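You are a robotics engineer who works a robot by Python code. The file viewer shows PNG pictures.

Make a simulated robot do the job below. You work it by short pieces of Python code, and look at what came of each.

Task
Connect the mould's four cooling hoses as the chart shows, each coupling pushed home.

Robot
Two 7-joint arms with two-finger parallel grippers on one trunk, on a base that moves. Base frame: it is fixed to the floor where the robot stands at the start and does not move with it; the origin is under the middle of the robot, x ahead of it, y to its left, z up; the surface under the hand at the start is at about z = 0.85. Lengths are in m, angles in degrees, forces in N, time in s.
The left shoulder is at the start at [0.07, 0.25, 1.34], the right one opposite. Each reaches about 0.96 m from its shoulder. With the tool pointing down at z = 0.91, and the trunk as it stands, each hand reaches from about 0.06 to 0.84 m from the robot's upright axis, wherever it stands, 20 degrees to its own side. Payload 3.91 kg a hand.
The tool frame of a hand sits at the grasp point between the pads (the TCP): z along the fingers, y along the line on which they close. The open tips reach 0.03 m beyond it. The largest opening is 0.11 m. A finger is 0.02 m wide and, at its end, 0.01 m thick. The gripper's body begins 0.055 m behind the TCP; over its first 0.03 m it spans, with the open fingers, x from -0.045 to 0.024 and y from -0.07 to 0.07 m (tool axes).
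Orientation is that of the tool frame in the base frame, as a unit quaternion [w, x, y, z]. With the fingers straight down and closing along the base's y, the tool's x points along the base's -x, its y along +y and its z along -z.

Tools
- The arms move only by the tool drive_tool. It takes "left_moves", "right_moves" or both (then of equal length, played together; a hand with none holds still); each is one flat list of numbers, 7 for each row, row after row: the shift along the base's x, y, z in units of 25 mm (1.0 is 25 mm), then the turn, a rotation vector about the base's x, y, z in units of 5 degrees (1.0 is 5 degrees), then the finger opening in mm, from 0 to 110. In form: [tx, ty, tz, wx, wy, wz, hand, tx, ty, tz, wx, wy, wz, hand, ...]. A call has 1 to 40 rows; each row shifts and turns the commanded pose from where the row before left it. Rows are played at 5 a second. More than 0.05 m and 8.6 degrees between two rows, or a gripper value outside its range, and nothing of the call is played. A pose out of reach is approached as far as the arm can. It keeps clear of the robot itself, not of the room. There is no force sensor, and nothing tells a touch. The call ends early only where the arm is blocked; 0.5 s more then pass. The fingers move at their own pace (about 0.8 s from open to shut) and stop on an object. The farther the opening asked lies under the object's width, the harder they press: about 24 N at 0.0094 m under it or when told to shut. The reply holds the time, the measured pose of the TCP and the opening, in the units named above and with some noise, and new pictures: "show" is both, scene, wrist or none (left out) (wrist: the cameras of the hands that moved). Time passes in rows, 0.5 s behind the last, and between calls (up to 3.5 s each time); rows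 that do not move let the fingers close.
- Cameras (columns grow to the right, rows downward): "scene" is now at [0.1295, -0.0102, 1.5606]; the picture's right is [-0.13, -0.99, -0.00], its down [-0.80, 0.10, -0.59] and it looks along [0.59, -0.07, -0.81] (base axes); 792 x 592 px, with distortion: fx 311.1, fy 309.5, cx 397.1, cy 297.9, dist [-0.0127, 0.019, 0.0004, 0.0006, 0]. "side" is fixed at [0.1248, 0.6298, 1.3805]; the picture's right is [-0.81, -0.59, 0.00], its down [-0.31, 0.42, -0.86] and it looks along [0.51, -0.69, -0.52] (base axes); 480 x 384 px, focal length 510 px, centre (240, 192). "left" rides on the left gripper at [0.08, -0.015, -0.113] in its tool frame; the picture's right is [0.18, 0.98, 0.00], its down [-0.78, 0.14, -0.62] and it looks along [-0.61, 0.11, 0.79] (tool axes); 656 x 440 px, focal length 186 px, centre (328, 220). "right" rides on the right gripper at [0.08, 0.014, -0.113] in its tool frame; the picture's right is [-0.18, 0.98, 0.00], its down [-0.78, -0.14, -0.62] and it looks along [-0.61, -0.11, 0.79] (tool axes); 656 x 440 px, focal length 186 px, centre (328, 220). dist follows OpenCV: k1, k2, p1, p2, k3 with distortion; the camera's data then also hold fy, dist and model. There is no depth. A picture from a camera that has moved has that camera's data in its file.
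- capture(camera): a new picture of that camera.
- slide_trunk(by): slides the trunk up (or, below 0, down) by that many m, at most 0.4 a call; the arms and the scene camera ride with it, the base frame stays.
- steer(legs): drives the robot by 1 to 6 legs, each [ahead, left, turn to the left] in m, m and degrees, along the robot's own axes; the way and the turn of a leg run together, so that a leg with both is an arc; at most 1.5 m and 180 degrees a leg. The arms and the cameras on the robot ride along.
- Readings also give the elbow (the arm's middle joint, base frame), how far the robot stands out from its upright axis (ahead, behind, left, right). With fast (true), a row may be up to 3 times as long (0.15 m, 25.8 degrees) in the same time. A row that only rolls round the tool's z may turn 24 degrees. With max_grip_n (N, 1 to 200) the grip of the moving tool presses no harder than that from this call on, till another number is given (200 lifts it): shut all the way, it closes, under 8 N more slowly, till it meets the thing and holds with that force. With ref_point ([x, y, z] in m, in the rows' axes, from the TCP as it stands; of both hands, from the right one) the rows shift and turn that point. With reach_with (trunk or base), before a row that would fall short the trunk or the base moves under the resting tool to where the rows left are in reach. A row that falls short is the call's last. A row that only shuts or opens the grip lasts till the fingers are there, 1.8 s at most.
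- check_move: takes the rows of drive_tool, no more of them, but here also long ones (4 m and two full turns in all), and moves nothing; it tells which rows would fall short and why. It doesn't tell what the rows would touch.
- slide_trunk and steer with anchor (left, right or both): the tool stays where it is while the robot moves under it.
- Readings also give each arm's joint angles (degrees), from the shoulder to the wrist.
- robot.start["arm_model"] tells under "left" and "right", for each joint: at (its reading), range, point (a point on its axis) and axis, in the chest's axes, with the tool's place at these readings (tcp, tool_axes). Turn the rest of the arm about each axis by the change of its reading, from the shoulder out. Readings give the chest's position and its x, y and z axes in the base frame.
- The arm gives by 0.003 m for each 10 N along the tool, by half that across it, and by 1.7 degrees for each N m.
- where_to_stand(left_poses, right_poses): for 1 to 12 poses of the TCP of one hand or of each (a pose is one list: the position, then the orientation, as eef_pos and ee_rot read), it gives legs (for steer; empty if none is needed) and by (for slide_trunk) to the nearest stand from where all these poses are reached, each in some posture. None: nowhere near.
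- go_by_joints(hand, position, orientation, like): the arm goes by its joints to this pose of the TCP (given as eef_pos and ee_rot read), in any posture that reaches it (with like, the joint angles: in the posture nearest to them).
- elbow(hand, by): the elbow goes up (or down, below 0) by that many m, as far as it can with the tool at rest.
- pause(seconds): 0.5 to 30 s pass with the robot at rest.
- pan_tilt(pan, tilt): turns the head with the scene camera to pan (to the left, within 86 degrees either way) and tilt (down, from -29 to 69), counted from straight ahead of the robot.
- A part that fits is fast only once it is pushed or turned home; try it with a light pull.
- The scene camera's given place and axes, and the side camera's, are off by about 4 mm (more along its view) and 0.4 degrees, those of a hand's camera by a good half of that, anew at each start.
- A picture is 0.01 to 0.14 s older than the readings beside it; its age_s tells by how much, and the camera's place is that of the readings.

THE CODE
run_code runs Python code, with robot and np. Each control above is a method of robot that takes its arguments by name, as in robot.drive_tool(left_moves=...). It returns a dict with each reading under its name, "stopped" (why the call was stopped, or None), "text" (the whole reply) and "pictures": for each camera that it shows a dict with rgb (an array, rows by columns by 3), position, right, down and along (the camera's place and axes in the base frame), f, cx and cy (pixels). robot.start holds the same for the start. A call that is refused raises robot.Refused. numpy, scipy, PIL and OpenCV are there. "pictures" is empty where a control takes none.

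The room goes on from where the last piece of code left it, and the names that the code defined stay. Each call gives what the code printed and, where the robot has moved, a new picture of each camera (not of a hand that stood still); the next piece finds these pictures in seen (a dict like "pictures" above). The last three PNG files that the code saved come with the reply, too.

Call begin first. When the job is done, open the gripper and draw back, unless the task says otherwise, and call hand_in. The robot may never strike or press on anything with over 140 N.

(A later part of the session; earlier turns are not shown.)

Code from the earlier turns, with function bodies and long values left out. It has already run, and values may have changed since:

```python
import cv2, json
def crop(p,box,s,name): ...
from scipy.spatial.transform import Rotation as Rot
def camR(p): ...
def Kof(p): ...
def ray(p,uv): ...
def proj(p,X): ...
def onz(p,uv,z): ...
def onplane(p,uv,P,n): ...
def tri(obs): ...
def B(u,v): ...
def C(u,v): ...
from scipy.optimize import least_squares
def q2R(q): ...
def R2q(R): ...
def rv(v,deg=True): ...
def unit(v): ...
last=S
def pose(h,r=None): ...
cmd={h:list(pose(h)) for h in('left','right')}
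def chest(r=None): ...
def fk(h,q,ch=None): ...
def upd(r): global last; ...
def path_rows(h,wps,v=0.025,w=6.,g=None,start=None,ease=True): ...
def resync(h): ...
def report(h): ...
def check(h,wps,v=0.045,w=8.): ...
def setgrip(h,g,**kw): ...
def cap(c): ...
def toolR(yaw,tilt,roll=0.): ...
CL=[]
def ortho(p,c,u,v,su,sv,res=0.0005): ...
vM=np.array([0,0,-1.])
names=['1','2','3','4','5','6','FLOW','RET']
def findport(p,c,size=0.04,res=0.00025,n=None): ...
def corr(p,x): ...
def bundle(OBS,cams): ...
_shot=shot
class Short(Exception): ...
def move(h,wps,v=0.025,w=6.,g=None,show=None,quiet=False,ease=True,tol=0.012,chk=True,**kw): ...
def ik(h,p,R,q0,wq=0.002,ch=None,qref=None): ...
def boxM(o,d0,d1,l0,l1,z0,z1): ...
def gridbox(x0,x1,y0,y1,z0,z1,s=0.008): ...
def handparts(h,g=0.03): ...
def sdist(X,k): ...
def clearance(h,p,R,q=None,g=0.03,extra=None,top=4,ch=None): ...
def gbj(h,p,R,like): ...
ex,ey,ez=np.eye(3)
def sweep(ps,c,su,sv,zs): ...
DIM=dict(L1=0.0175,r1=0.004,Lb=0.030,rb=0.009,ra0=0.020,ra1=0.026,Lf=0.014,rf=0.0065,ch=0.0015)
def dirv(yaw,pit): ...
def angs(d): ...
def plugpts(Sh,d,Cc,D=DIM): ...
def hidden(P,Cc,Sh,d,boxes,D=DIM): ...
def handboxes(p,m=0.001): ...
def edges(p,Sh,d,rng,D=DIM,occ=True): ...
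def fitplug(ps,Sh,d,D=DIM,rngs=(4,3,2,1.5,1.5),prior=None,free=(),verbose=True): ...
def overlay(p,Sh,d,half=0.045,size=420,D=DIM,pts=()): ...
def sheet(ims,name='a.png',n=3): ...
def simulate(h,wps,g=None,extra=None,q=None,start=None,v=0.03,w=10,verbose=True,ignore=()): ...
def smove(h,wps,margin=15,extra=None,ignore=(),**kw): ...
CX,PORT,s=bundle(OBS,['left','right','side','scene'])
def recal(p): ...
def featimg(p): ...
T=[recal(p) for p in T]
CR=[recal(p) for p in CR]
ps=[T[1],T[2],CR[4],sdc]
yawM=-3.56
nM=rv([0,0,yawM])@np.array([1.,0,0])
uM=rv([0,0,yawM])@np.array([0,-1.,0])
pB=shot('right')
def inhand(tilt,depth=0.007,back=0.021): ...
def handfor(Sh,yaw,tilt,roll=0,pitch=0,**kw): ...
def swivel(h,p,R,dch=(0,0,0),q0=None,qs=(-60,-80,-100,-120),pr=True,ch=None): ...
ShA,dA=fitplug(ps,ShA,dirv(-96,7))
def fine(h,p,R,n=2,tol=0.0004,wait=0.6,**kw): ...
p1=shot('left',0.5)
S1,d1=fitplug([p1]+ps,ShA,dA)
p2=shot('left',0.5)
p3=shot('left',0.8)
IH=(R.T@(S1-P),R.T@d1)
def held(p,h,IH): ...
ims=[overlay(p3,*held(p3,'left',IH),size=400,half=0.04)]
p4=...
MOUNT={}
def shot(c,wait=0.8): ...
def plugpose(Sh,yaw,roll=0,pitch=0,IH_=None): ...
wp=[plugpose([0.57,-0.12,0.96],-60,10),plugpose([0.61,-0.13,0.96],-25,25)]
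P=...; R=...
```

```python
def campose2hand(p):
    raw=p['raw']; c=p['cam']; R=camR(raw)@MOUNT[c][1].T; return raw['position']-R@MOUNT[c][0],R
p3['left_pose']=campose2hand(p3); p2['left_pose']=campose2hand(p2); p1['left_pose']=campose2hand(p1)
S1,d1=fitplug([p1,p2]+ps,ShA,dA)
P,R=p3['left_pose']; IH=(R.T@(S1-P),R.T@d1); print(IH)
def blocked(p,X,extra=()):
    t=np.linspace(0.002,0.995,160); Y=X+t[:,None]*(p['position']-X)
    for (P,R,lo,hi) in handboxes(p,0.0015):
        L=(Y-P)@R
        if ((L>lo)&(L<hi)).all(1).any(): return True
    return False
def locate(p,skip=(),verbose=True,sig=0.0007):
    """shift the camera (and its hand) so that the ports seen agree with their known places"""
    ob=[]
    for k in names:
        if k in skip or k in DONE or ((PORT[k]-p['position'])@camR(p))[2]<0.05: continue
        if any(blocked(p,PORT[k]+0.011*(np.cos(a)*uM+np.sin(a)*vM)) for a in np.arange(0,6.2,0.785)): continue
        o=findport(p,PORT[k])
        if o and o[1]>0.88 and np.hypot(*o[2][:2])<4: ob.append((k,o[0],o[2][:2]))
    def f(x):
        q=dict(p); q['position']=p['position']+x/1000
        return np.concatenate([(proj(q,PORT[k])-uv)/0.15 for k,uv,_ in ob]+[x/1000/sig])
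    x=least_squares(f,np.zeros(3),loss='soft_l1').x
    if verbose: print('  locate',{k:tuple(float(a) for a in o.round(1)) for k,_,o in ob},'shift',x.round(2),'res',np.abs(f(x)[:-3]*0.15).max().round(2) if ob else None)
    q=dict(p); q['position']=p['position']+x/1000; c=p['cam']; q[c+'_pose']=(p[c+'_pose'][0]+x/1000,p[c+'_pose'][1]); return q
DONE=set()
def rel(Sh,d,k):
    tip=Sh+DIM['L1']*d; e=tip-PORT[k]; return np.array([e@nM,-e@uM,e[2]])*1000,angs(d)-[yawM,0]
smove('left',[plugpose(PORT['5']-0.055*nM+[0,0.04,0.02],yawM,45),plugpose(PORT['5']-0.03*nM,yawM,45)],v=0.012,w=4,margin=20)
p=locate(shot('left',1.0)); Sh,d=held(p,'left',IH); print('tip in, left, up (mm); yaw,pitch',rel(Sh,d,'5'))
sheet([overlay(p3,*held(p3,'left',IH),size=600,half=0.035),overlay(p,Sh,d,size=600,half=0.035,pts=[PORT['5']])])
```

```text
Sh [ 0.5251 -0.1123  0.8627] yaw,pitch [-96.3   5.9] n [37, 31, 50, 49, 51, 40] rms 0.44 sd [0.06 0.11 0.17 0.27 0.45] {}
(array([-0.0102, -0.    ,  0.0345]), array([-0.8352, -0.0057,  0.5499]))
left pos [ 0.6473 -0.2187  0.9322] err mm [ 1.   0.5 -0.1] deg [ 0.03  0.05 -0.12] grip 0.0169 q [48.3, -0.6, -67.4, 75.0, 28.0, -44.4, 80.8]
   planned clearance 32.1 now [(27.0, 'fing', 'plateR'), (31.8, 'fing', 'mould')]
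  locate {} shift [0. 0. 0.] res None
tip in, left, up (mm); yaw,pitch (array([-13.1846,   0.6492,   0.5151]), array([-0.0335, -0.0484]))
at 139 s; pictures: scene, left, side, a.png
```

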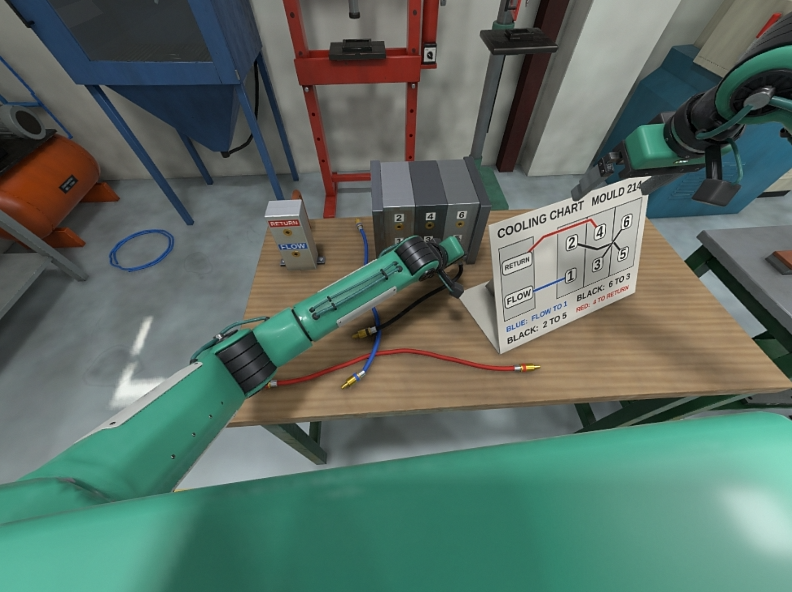

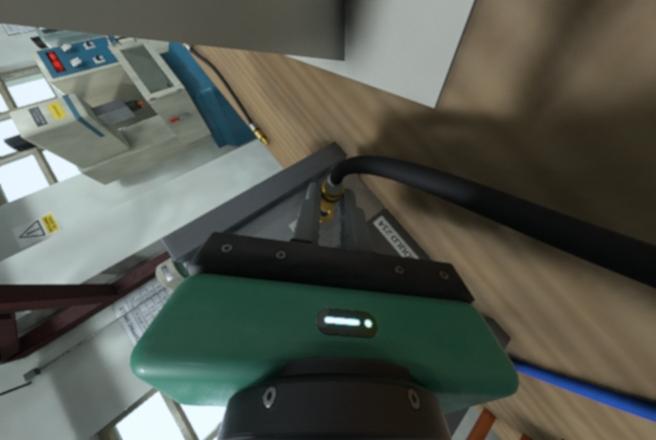

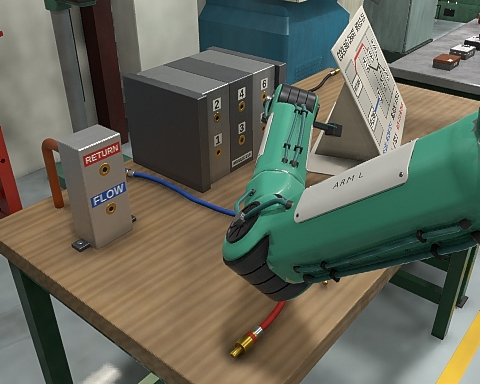

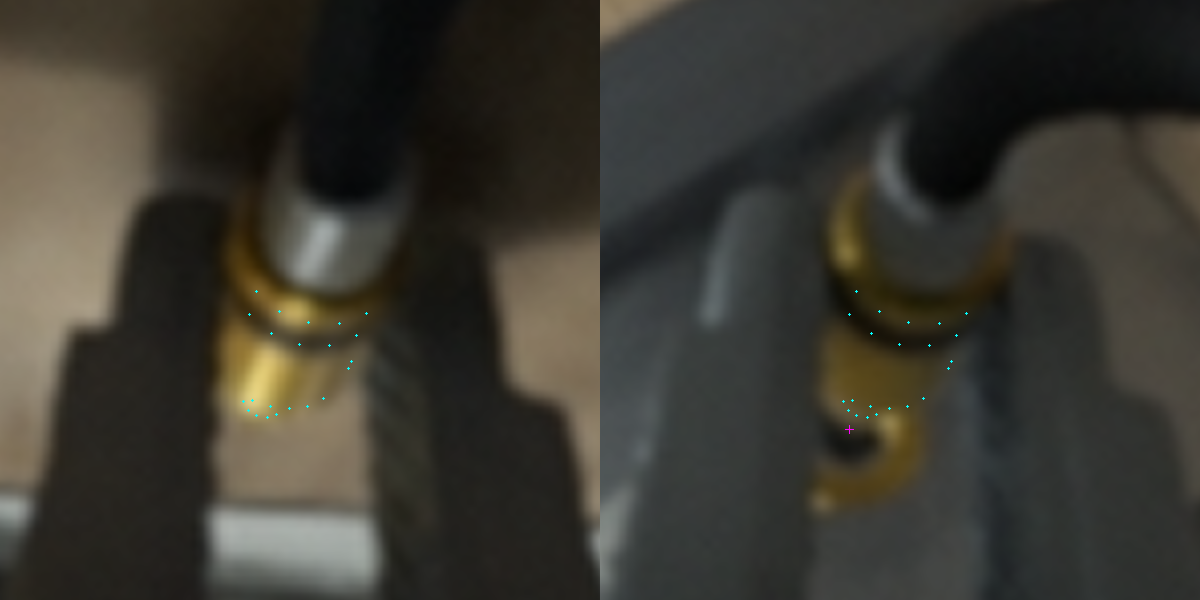

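```python
def armpts(h):
    P,R=pose(h); X=np.vstack([v[::3] for v in handparts(h,last[h+'_gripper_width']).values()])@R.T+P
    pts=fk(h,last[h+'_joint angles'])[2]
    return {h+'hand':(X,0.),h+'arm':(np.vstack([np.linspace(pts[3],pts[5],15),np.linspace(pts[1],pts[3],12)]),0.055)}
wp=[(np.array([0.62,-0.38,1.25]),toolR(0,15)),(np.array([0.735,-0.34,1.20]),toolR(-10,0)),(np.array([0.735,-0.335,1.105]),toolR(-10,0))]
simulate('right',wp,extra=armpts('left'),g=0.11)
```

```text
sim [ 0.62 -0.38  1.25] q [ 101.   60.  -82.   97.  -91.   95. -143.] ikerr 0.0 [(59.6, ('fing', 'support')), (66.2, ('fing', 'board')), (97.5, ('body', 'support'))]
  sim [ 0.735 -0.34   1.2  ] q [  97.   37.  -86.   62.  -89.  100. -145.] ikerr 0.0 [(79.8, ('fore', 'support')), (82.6, ('fing', 'board')), (88.9, ('fing', 'support'))]
  sim [ 0.735 -0.335  1.105] q [  90.   38.  -88.   65.  -91.   92. -143.] ikerr 0.0 [(22.0, ('fing', 'plateR')), (27.0, ('fing', 'mould')), (51.0, ('fore', 'support'))]
at 139 s; pictures: none, as the robot has not moved
```

```python
smove('right',wp[:2],extra=armpts('left'))
smove('right',(np.array([0.735,-0.335,1.115]),toolR(-10,0)),extra=armpts('left'),v=0.015)
def findport2(p,k,plugs=(),size=0.036,res=0.00025,c=None,show=False):
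    c=PORT[k] if c is None else c
    t=ortho(p,c,uM,vM,size,size,res).astype(float); y=t[...,1]-t[...,2]+0.3*(t[...,0]-t[...,1])
    N=y.shape[0]; a=(np.arange(N)-(N-1)/2)*res*1000; A,Bb=np.meshgrid(a,a)
    X=(c+A[::3,::3,None]/1000*uM+Bb[::3,::3,None]/1000*vM).reshape(-1,3); hid=np.zeros(len(X),bool)
    for Sh,d in (plugs or [(c+[0,0,5.],nM)]): hid|=hidden(X,p['position'],Sh,d,handboxes(p,0.0005),{**DIM,'rb':0.0095,'r1':0.0045,'L1':0.0195})
    n=A[::3,::3].shape[0]; hid=cv2.resize(cv2.dilate(hid.reshape(n,n).astype(np.uint8),np.ones((3,3),np.uint8)),(N,N),interpolation=cv2.INTER_NEAREST)>0
    mask=(~hid)&(np.hypot(A,Bb)<14.5)&(t.sum(2)>0)
    if mask.mean()<0.1: return None
    def model(x):
        r=np.hypot(A-x[0],Bb-x[1])[mask]; s=abs(x[2])+.2
        return 1/(1+np.exp(np.clip((r-10.35)/s,-30,30)))*1/(1+np.exp(np.clip((5.3-r)/s,-30,30)))
    def res_(x):
        M=model(x); D=np.c_[M,M*A[mask]/10,M*Bb[mask]/10,np.ones_like(M)]
        co=np.linalg.lstsq(D,y[mask],rcond=None)[0]; return D@co-y[mask]
    s=least_squares(res_,[0,0,0.7]); x=s.x; q=1-(s.fun**2).sum()/((y[mask]-y[mask].mean())**2).sum()
    im=None
    if show:
        im=t.copy(); im[~mask]*=0.6; im=cv2.resize(np.clip(im*1.4,0,255).astype(np.uint8),(400,400),interpolation=cv2.INTER_CUBIC); sc_=400/(size*1000)
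        for r_ in(10.35,5.3): cv2.circle(im,(int(200+x[0]*sc_),int(200+x[1]*sc_)),int(r_*sc_),(0,255,255),1)
    return proj(p,c+x[0]/1000*uM+x[1]/1000*vM),q,x,mask.mean()/0.51,im
pl=shot('left',1.0); pr=locate(shot('right',0.5),skip=('5',)); Sh,d=held(pl,'left',IH); pr['left_pose']=pl['left_pose']
print(rel(Sh,d,'5'))
o=findport2(pl,'5',[(Sh,d)],show=True); print(o[:4])
sheet([overlay(pl,Sh,d,size=400,half=0.035,pts=[PORT['5']]),overlay(pr,Sh,d,size=400,half=0.035,pts=[PORT['5']]),o[4]])
```

```text
right pos [ 0.7355 -0.3418  1.1986] err mm [ 0.5 -1.8 -1.4] deg [ 0.13  0.22 -0.1 ] grip 0.1099 q [97.1, 38.1, -85.1, 63.8, -89.0, 100.8, -143.8]
   planned clearance 59.6 now [(81.2, 'fing', 'board'), (83.7, 'fore', 'support')]
right pos [ 0.735  -0.3367  1.1123] err mm [ 0.  -1.7 -2.7] deg [ 0.13  0.22 -0.1 ] grip 0.1099 q [90.4, 39.1, -86.3, 66.6, -91.3, 93.6, -142.4]
   planned clearance 32.0 now [(29.3, 'fing', 'plateR'), (34.3, 'fing', 'mould')]
  locate {} shift [0. 0. 0.] res None
(array([-12.9911,   0.8673,   0.2284]), array([-0.0313, -0.0441]))
(array([322.8568, 212.7521]), np.float64(0.9799943526933447), array([-0.5981, -1.0506,  0.7262]), np.float64(0.30001632044018556))
at 146 s; pictures: scene, right, side, a.png
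```

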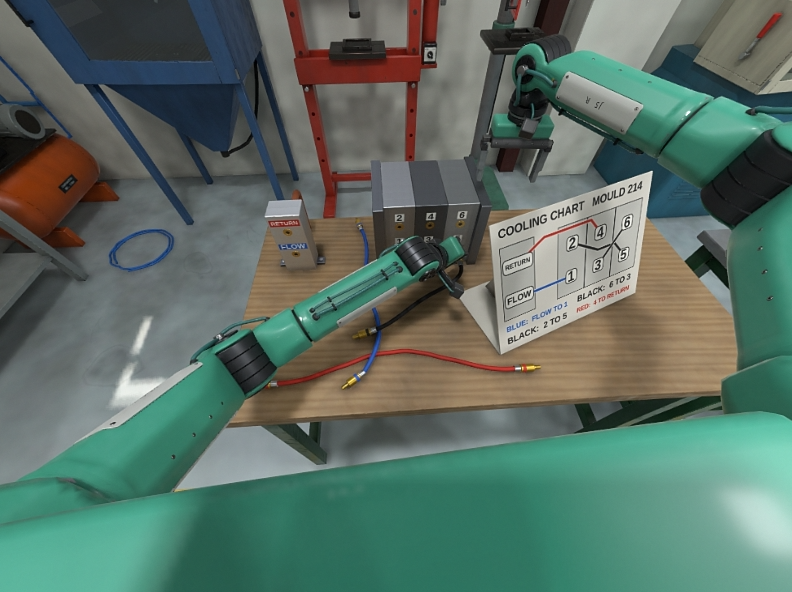

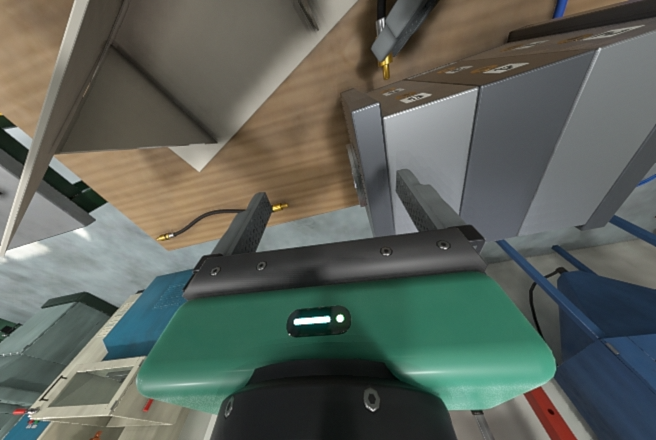

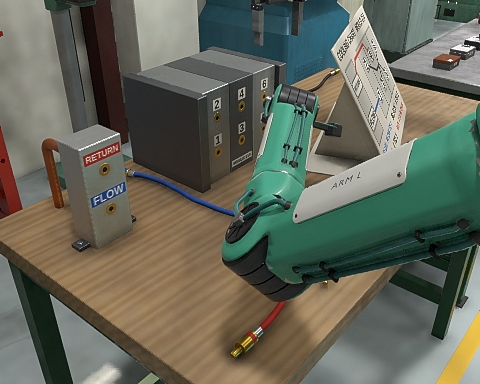

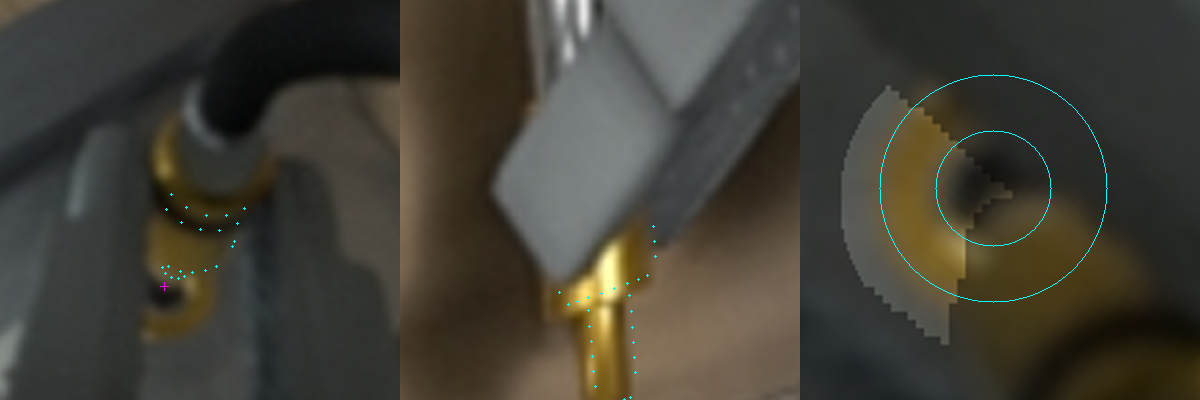

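```python
def view(p,X,half=0.04,size=600,plugs=(),ports=(),gain=1.0,pts=()):
    c=proj(p,X); k=((X-p['position'])@camR(p))[2]; hw=max(10,half*p['f']/k); s=size/(2*hw)
    M=np.array([[s,0,size/2-s*c[0]],[0,s,size/2-s*c[1]]]); im=cv2.warpAffine(p['rgb'],M,(size,size),flags=cv2.INTER_CUBIC)
    im=np.clip(im.astype(float)*gain,0,255).astype(np.uint8)
    to=lambda X:(np.atleast_2d(proj(p,X))@M[:,:2].T+M[:,2])
    def dots(X,col):
        if len(X):
            for u in to(X): cv2.circle(im,(int(round(u[0])),int(round(u[1]))),1,col,-1)
    for Sh,d in plugs:
        P=plugpts(Sh,d,p['position'])[0]; dots(P[~hidden(P,p['position'],Sh,d,handboxes(p))],(0,255,255))
    for k in ports:
        a=np.arange(0,6.28,0.3927)[:,None]; dots(np.vstack([PORT[k]+r*(np.cos(a)*uM+np.sin(a)*vM) for r in(0.01035,)]+[PORT[k][None]]),(255,0,255))
    if len(pts): dots(np.array(pts),(255,255,0))
    return im
edge=[PORT['5']+0.0375*-uM+z*ez for z in np.arange(-0.06,0.13,0.01)]
sheet([view(pr,PORT['5']-0.005*nM,0.05,700,gain=1.3),view(pr,PORT['5']-0.005*nM,0.05,700,[(Sh,d)],['5','6','3','4'],1.3,edge)])
Sr,dr=fitplug([pl,pr],Sh,d,prior=lambda S_,d_:np.r_[(d_-d)*57/3*0.4]); print(rel(Sr,dr,'5'))
```

```text
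Sh [ 0.6736 -0.2378  0.916 ] yaw,pitch [-5.2 -2.3] n [21, 26] rms 0.43 sd [0.22 0.2  0.38 0.98 1.18] {}
(array([-12.0519,  -1.1021,  -0.4171]), array([-1.687 , -2.2516]))
at 146 s; pictures: a.png
```

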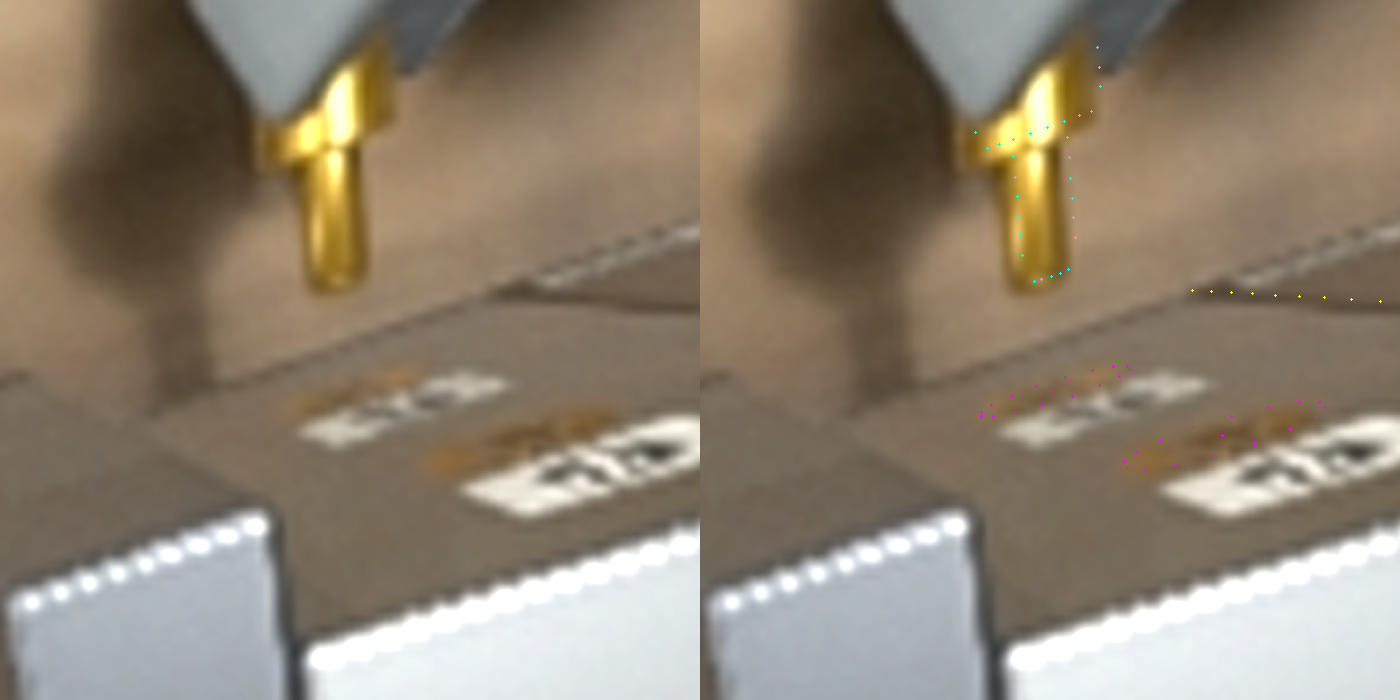

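```python
def estimate(ph,others,k,IH_,ports_other=(),verbose=True,sIH=(0.5,2.0),sH=1.0,use_port=True):
    """ph: picture of the holding hand; others: further pictures. Solves camera shifts and the plug's pose."""
    h=ph['cam']; ps=[ph]+list(others); Sh0,d0=held(ph,h,IH_); a=unit(np.cross(d0,[0.01,0.02,1])); b=np.cross(a,d0)
    for p in others: p[h+'_pose']=ph[h+'_pose']
    ob=[]
    for i,p in enumerate(ps):
        for kk in (names if i==0 else ports_other):
            if kk in DONE or (kk==k and not use_port) or ((PORT[kk]-p['position'])@camR(p))[2]<0.05: continue
            o=findport2(p,kk,[(Sh0,d0)])
            if o and o[1]>(0.9 if i==0 else 0.6) and np.hypot(*o[2][:2])<4 and o[3]>(0.2 if kk==k else 0.6): ob.append((i,kk,o[0],0.2 if o[3]>0.6 and i==0 else 0.3,o[2][:2]))
    x=np.zeros(5+3*len(ps))
    def un(x):
        qs=[]
        for i,p in enumerate(ps):
            q=dict(p); q['feat']=featimg(p); q['position']=p['position']+x[5+3*i:8+3*i]/1000; q[h+'_pose']=(ph[h+'_pose'][0]+x[5:8]/1000,ph[h+'_pose'][1]); qs.append(q)
        d=unit(d0+np.radians(x[3])*a+np.radians(x[4])*b)
        return qs,Sh0-0.018*d0+(x[:3]+x[5:8])/1000+0.018*d,d
    for rg in(2.5,2,1.5,1.5):
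        qs,Sh,d=un(x); E=[edges(q,Sh,d,rg) for q in qs]
        def f(x):
            qs,Sh,d=un(x)
            o=[((proj(q,plugpts(Sh,d,q['position'])[0])-e[0])*e[1]).sum(1)*e[2]/0.9 for q,e in zip(qs,E)]
            o+=[(proj(qs[i],PORT[kk])-uv)/s for i,kk,uv,s,_ in ob]
            return np.concatenate(o+[x[:3]/sIH[0],x[3:5]/sIH[1],x[5:8]/sH,x[8:]/0.6])
        s=least_squares(f,x,loss='soft_l1'); x=s.x
    qs,Sh,d=un(x); P,R=qs[0][h+'_pose']; r_=rel(Sh,d,k)
    if verbose: print('  est tip in,left,up',r_[0].round(2),'yaw,pitch',r_[1].round(1),'| plug shift',x[:5].round(1),'cam shifts',x[5:].round(1),'ports',[(i,kk,tuple(float(v) for v in o.round(1))) for i,kk,_,_,o in ob])
    return dict(Sh=Sh,d=d,e=r_[0],a=r_[1],qs=qs,IH=(R.T@(Sh-P),R.T@d))
def showest(E,k,size=450,half=0.04,gain=1.3):
    return [view(q,(E['Sh']+PORT[k])/2-0.005*nM,half,size,[(E['Sh'],E['d'])],[k],gain) for q in E['qs']]
def nudge(h,din=0,dleft=0,dup=0,v=0.004,**kw):
    return move(h,(cmd[h][0]+(din*nM-dleft*uM+dup*ez)/1000,None),v=v,quiet=True,ease=False,chk=False,**kw)
E=estimate(pl,[pr],'5',IH,['5','6','3','4']); ims=showest(E,'5')
nudge('left',8.5,-E['e'][1],-E['e'][2])
pl=shot('left',0.8); pr=shot('right',0); E=estimate(pl,[pr],'5',IH,['5','6','3','4']); sheet(ims+showest(E,'5'),n=2)
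```

```text
est tip in,left,up [-12.32  -0.6   -1.19] yaw,pitch [-0.9 -0.7] | plug shift [ 0.2 -0.3  0.1  0.8 -0.7] cam shifts [ 0.4 -0.7 -1.1 -0.2  0.3  0. ] ports [(0, '5', (-0.6, -1.1))]
  est tip in,left,up [-4.79 -0.15 -0.1 ] yaw,pitch [-0.3 -1.2] | plug shift [ 0.1 -0.2  0.5  0.3 -1.2] cam shifts [-0.3 -1.4 -0.2  0.1  0.2  0.1] ports [(0, '5', (-1.5, -0.2))]
at 147 s; pictures: scene, left, side, a.png
```

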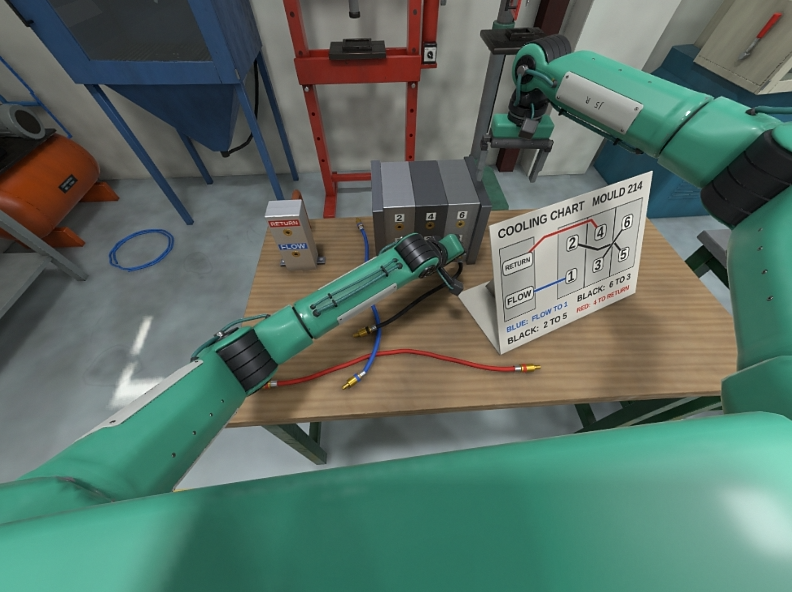

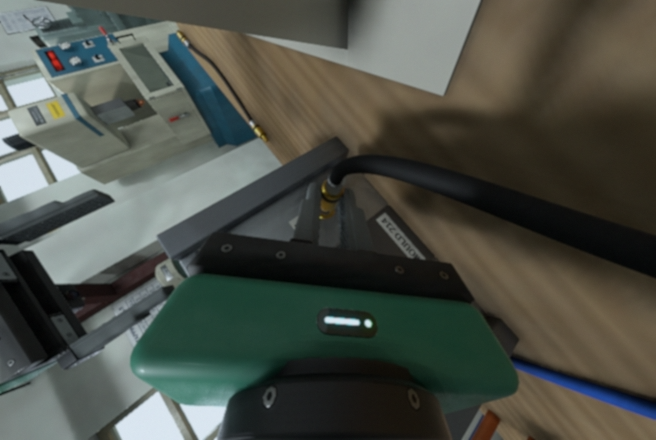

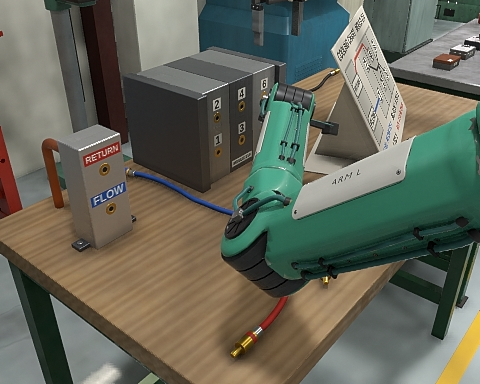

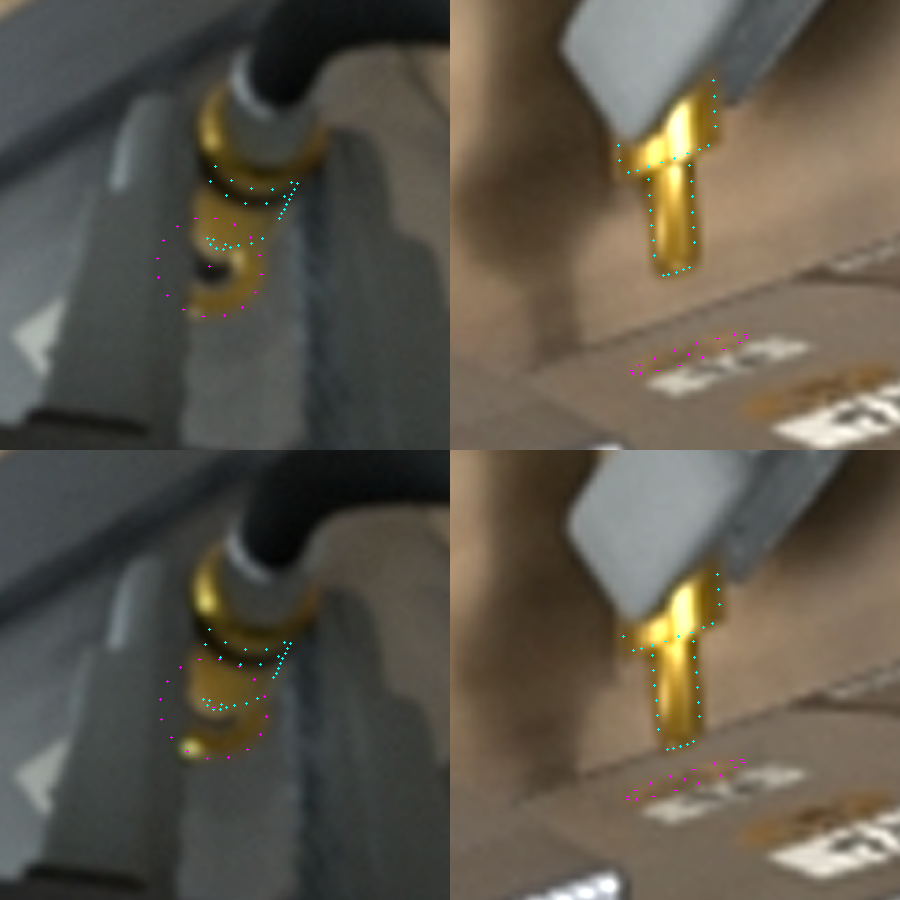

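```python
def track(h,pl): 
    e=pl[h+'_pose'][0]-cmd[h][0]; return np.array([e@nM,-e@uM,e[2]])*1000
print(track('left',pl))
ims=[]
for st in (5,4,4):
    nudge('left',st,v=0.002); pl=shot('left',0.5); pr=shot('right',0)
    E=estimate(pl,[pr],'5',IH,[],use_port=False); print('lag',track('left',pl).round(1),last['left_gripper_width']); ims+=showest(E,'5',400)
sheet(ims[0::2]+ims[1::2],n=3)
```

```text
[-0.1138  0.9986 -0.8473]
  est tip in,left,up [ 0.87 -0.58 -0.29] yaw,pitch [-0.6 -0.8] | plug shift [ 0.3 -0.3  0.1  0.5 -0.8] cam shifts [ 0.9 -1.5 -0.1 -0.3  0.3  0. ] ports []
lag [-0.9  0.9 -1. ] 0.0169
  est tip in,left,up [ 2.25 -0.27 -1.73] yaw,pitch [-0.8 -1.3] | plug shift [-0.2 -0.2  0.2  0.6 -1. ] cam shifts [-1.1  0.  -0.1  0.3 -0.   0.1] ports []
lag [-0.8 -0.1 -2.1] 0.0169
  est tip in,left,up [ 6.92 -0.38 -1.87] yaw,pitch [-1.  -1.3] | plug shift [ 0.1 -0.3  0.   0.9 -0.8] cam shifts [ 0.7 -1.2 -0.1 -0.2  0.3  0. ] ports []
lag [-2.4  1.1 -2.1] 0.0169
at 151 s; pictures: scene, left, side, a.png
```

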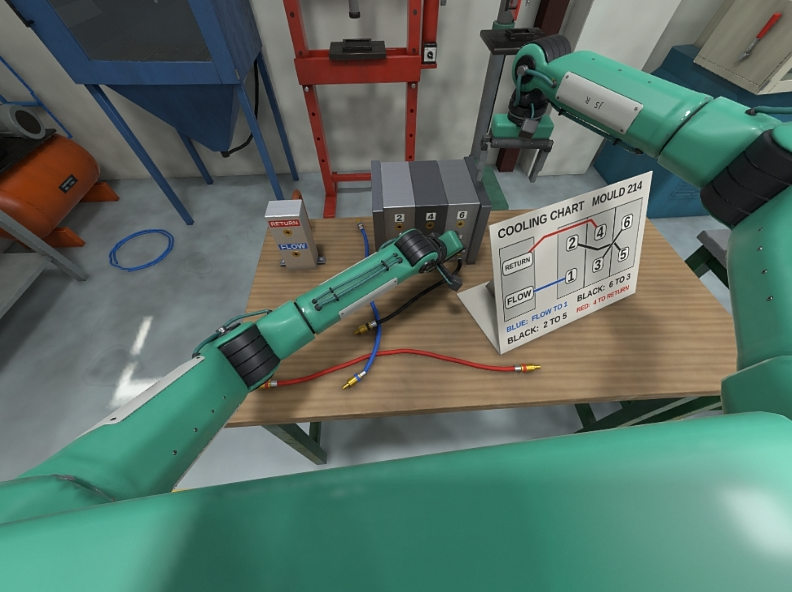

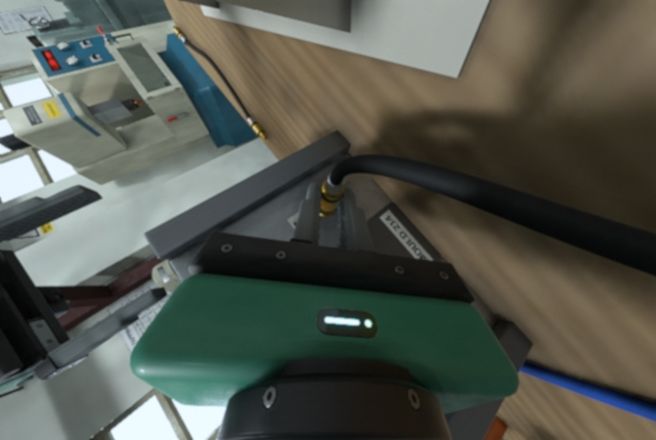

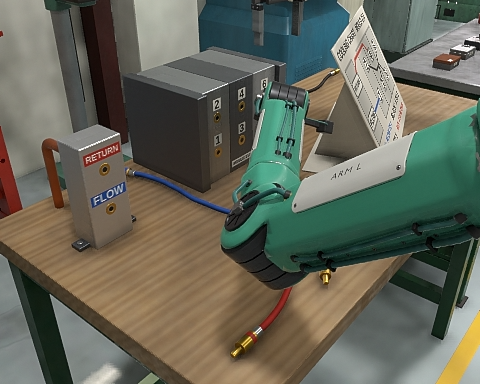

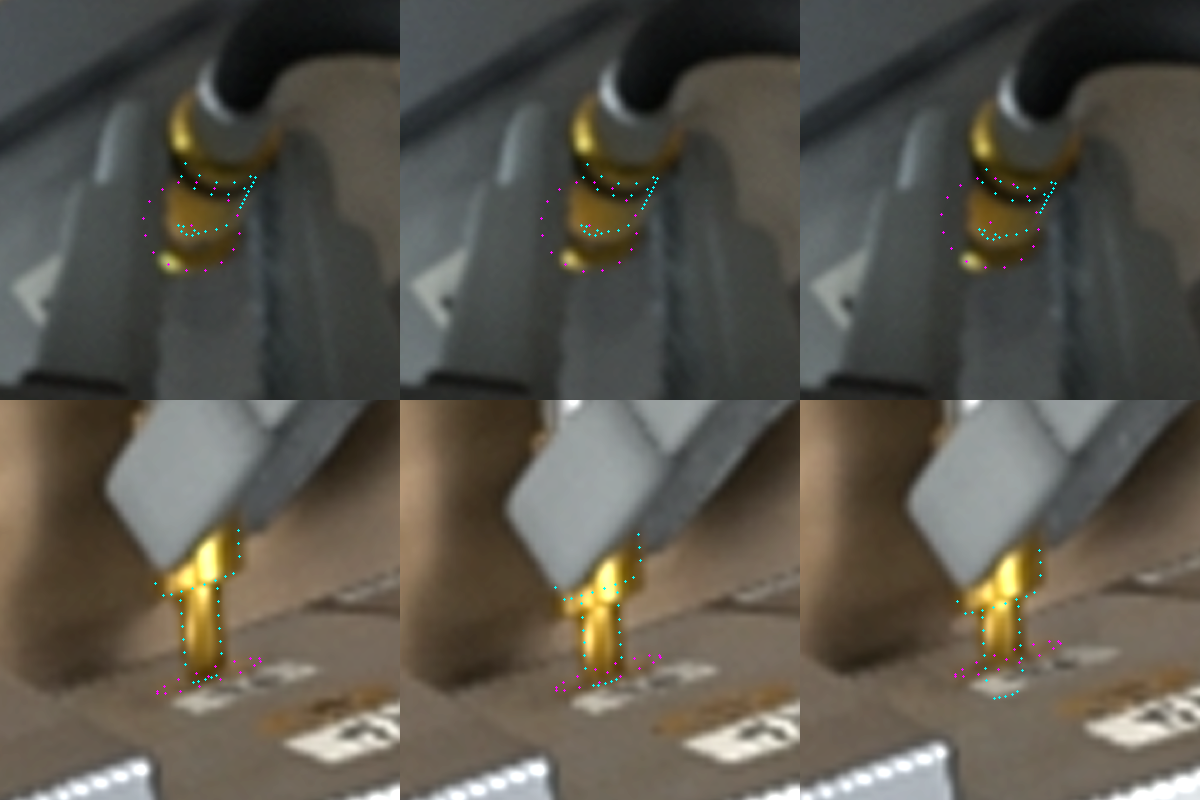

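```python
_hidden0=hidden
def hidden(P,Cc,Sh,d,boxes,D=DIM):
    h=_hidden0(P,Cc,Sh,d,boxes,D)
    if D is DIM and P[:,2].min()>0.89 and P[:,2].max()<1.02 and abs((Sh-PORT['3'])@nM)<0.03: h|=((P-PORT['3'])@nM>-0.0012)
    return h
ims=[]
for st in (4,4,3):
    nudge('left',st,v=0.002); pl=shot('left',0.5); pr=shot('right',0)
    E=estimate(pl,[pr],'5',IH,[],use_port=False,sIH=(1.0,2)); print('lag',track('left',pl).round(1),last['left_gripper_width']); ims+=showest(E,'5',400)
    if track('left',pl)[0]<-5: break
sheet(ims[0::2]+ims[1::2],n=len(ims)//2)
```

```text
est tip in,left,up [11.02 -0.79 -1.56] yaw,pitch [-0.9 -1.3] | plug shift [ 0.7 -0.6  0.1  0.6 -0.7] cam shifts [ 0.5 -0.8 -0.1 -0.2  0.2  0. ] ports []
lag [-2.5  0.5 -1.8] 0.0169
  est tip in,left,up [12.54 -0.48 -0.99] yaw,pitch [-0.3 -0.9] | plug shift [ 0.7 -0.2 -0.2 -0.2 -0.2] cam shifts [ 1.2 -0.   0.1 -0.3  0.  -0. ] ports []
lag [-5.5 -0.7 -1.3] 0.0169
at 154 s; pictures: scene, left, side, a.png
```

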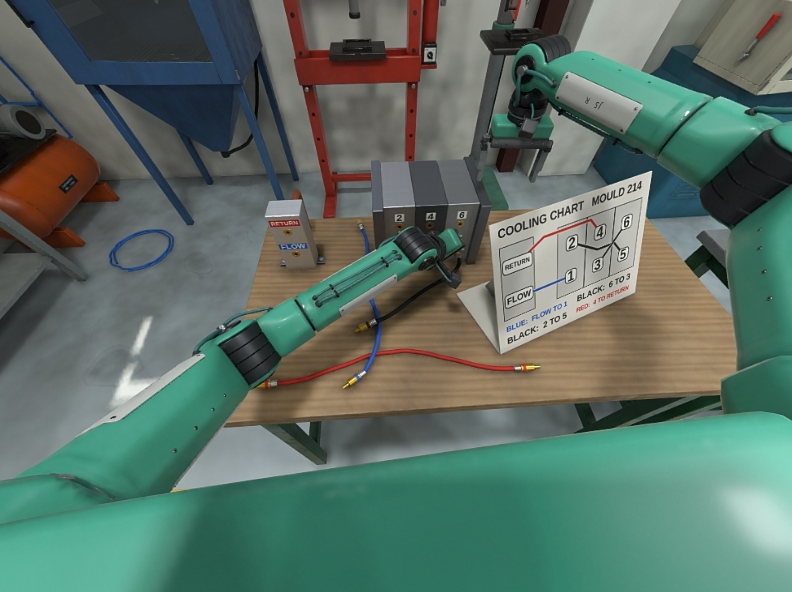

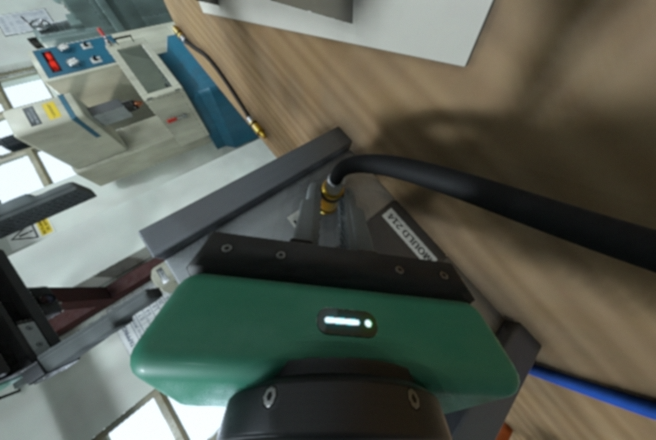

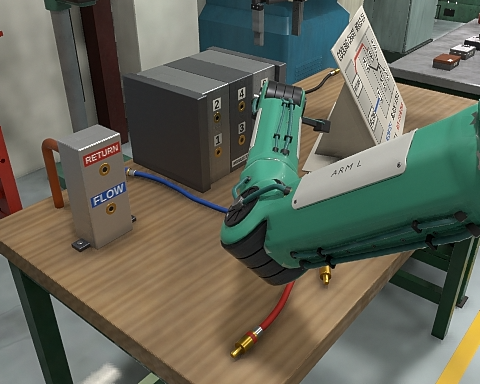

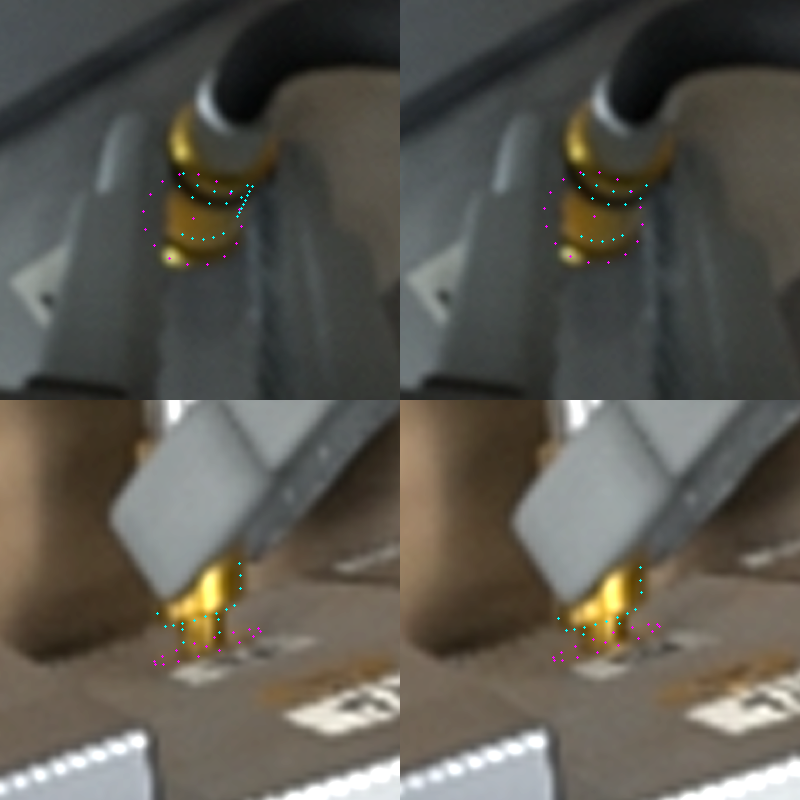

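```python
def rlag(h,pl):
    r=np.degrees(Rot.from_matrix(pl[h+'_pose'][1]@cmd[h][1].T).as_rotvec()); return np.array([r@nM,-r@uM,r[2]]).round(2)
print(rlag('left',pl))
ims=[]
for st in (2,2,2):
    nudge('left',st,v=0.002); pl=shot('left',0.5); pr=shot('right',0)
    E=estimate(pl,[pr],'5',IH,[],use_port=False,sIH=(1.0,2)); print('lag',track('left',pl).round(1),rlag('left',pl),last['left_gripper_width']); ims+=showest(E,'5',400)
    if track('left',pl)[0]<-9.5: break
sheet(ims[0::2]+ims[1::2],n=len(ims)//2)
```

```text
[ 0.08  0.76 -0.54]
  est tip in,left,up [13.48 -0.39 -1.62] yaw,pitch [-0.9 -1.1] | plug shift [ 0.4 -0.2  0.1  0.4 -0.2] cam shifts [ 0.3 -0.3 -0.  -0.1  0.1  0. ] ports []
lag [-5.4  0.1 -2. ] [ 0.13  0.9  -0.53] 0.0169
  est tip in,left,up [12.98 -0.26 -1.15] yaw,pitch [-0.5 -1.4] | plug shift [ 0.7 -0.1 -0.2 -0.1 -0.3] cam shifts [ 0.9 -0.2  0.1 -0.3  0.1 -0. ] ports []
lag [-8.6 -0.3 -1.2] [ 0.12  1.08 -0.56] 0.0169
  est tip in,left,up [16.64  0.02 -1.65] yaw,pitch [-0.9 -0.8] | plug shift [ 0.1  0.1 -0.   0.3  0. ] cam shifts [-0.  -0.2 -0.   0.   0.1  0. ] ports []
lag [-5.5  0.1 -2. ] [ 0.18  0.89 -0.56] 0.0169
at 157 s; pictures: scene, left, side, a.png
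```

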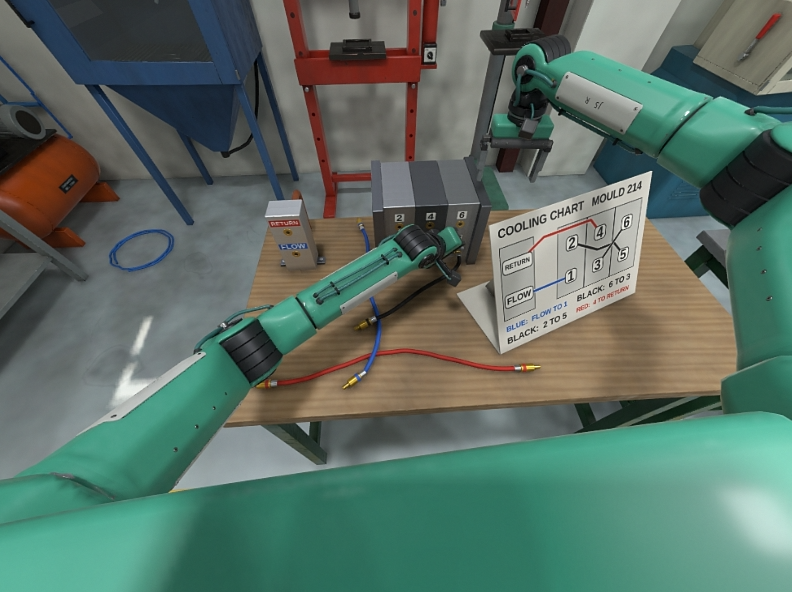

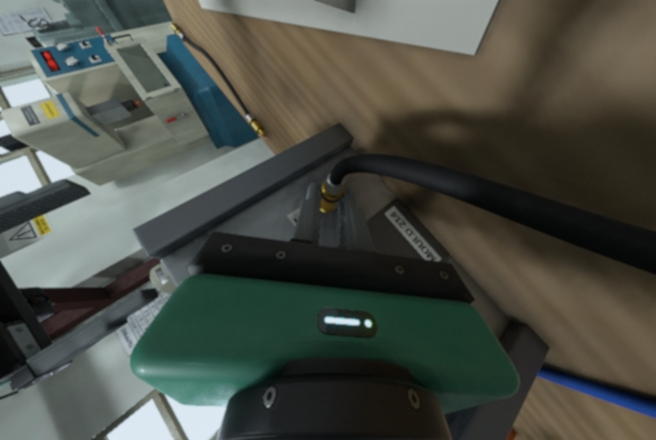

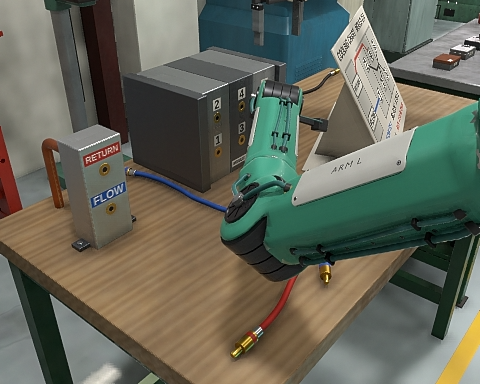

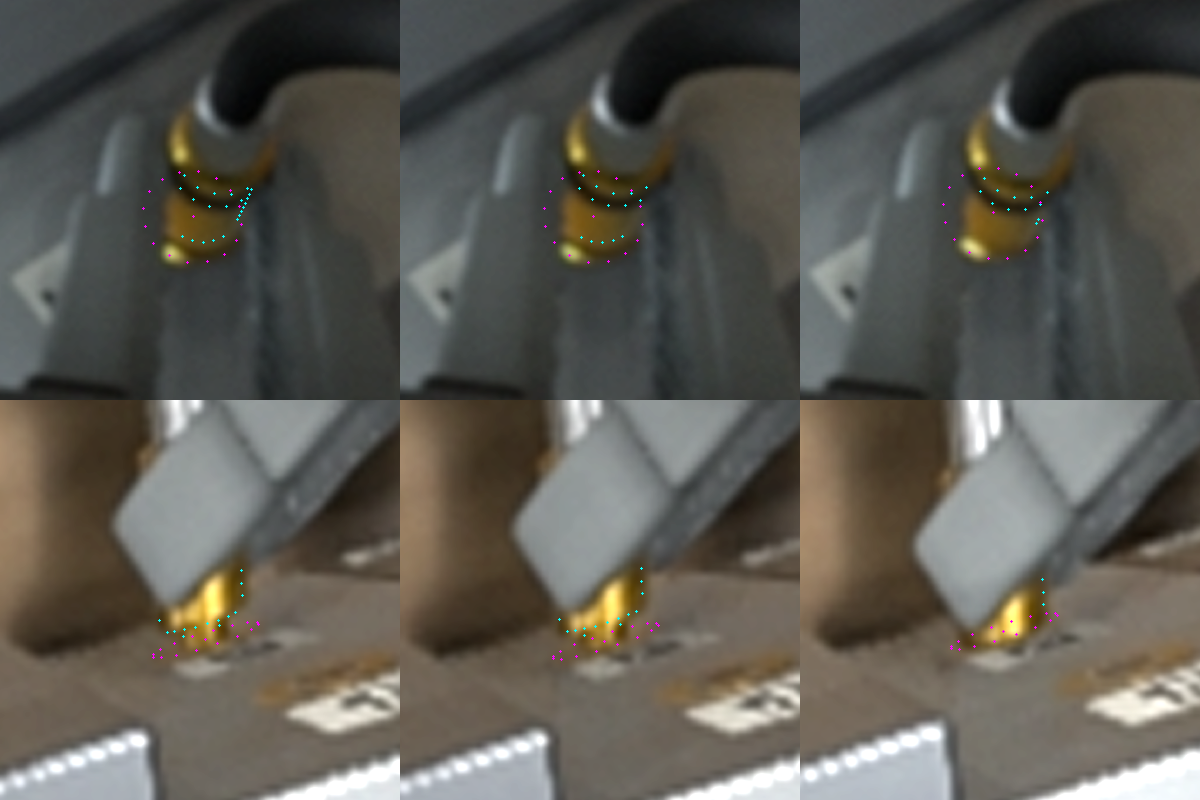

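```python
ims=[]
for st in (-5,-4):
    nudge('left',st,v=0.003); pl=shot('left',0.5); pr=shot('right',0)
    E=estimate(pl,[pr],'5',IH,[],use_port=False,sIH=(1.0,2)); print('lag',track('left',pl).round(1),rlag('left',pl),last['left_gripper_width']); ims+=showest(E,'5',400)
sheet(ims[0::2]+ims[1::2],n=len(ims)//2)
```

```text
est tip in,left,up [16.08 -1.08 -1.58] yaw,pitch [-1.1 -0.4] | plug shift [ 0.  -0.4  0.1  0.9  0.1] cam shifts [-0.  -0.3 -0.1  0.   0.1  0. ] ports []
lag [-1.2 -0.3 -2.4] [ 0.13  0.55 -0.24] 0.0169
  est tip in,left,up [16.69  0.16 -1.06] yaw,pitch [ 0.  -0.1] | plug shift [-0.  -0.1 -0.1  0.  -0. ] cam shifts [-0.  -0.2 -0.   0.   0.1  0. ] ports []
lag [ 3.2 -0.2 -2. ] [0.06 0.08 0.05] 0.0169
at 159 s; pictures: scene, side, a.png
```

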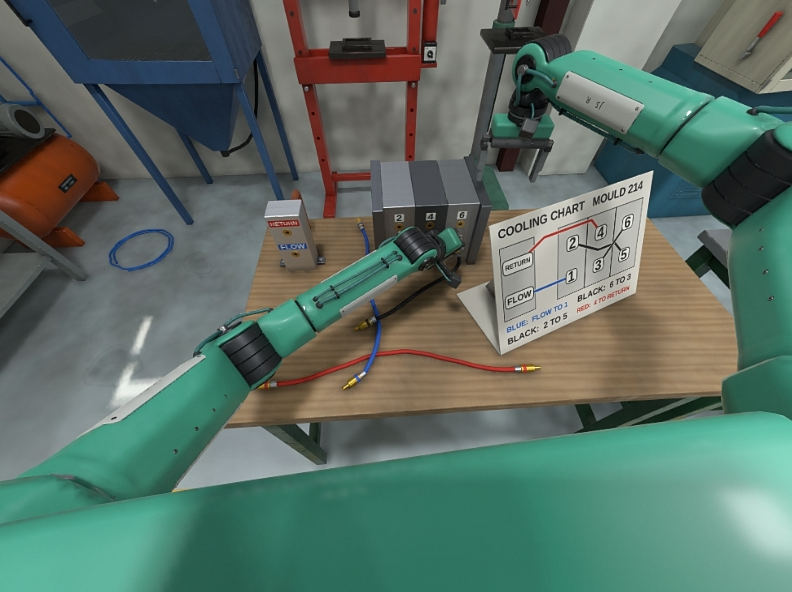

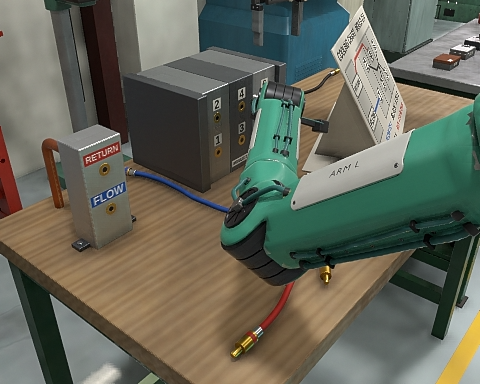

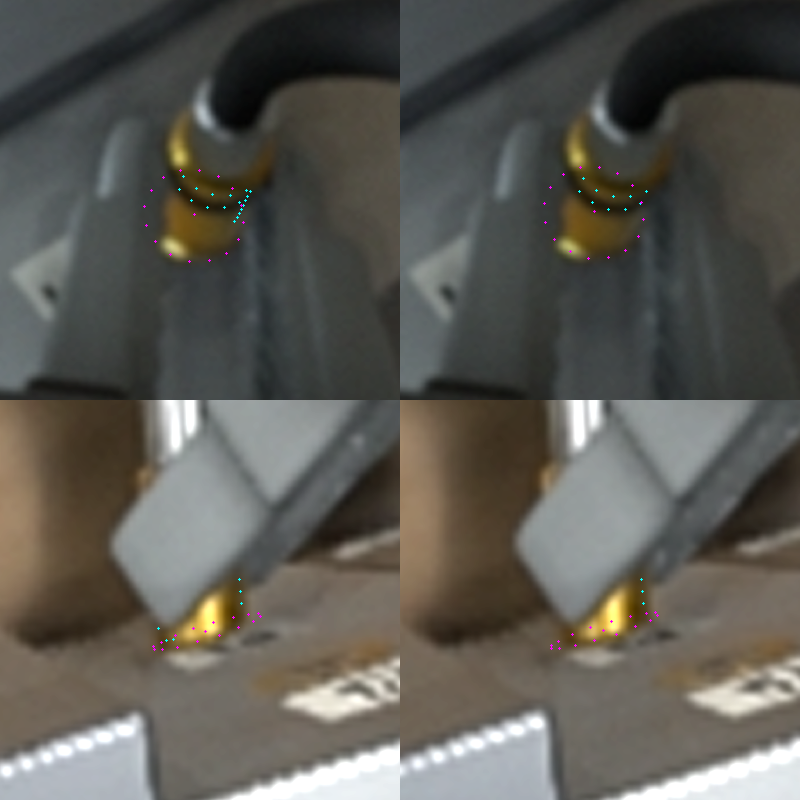

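```python
def release(h,back=0.06,g=30,neutral=3.5):
    if neutral: nudge(h,neutral)
    setgrip(h,g); P,R=cmd[h]
    move(h,(P-0.012*R[:,2],None),v=0.005,quiet=True)
    return P,R
P,R=release('left'); DONE.add('5')
smove('left',[(P-0.05*R[:,2]+[0,0.01,0.01],None),(P+[-0.06,0.12,0.10],toolR(-20,33,20))],v=0.015,margin=10)
pr=shot('right'); pl=shot('left',0); psd=shot('side',0)
sheet([view(q,PORT['5']-0.02*nM,0.06,450,[(PORT['5'],nM)],[],1.3) for q in(pr,pl,psd)])
```

```text
left grip 0.0308
left pos [ 0.6163 -0.0994  1.0332] err mm [ 0.   1.  -0.2] deg [0.08 0.18 0.03] grip 0.0308 q [63.3, 14.8, -71.6, 97.1, 47.4, -69.3, 62.5]
   planned clearance 20.0 now [(58.1, 'fing', 'plateL'), (64.5, 'bump', 'plateL')]
at 166 s; pictures: scene, left, side, a.png
```

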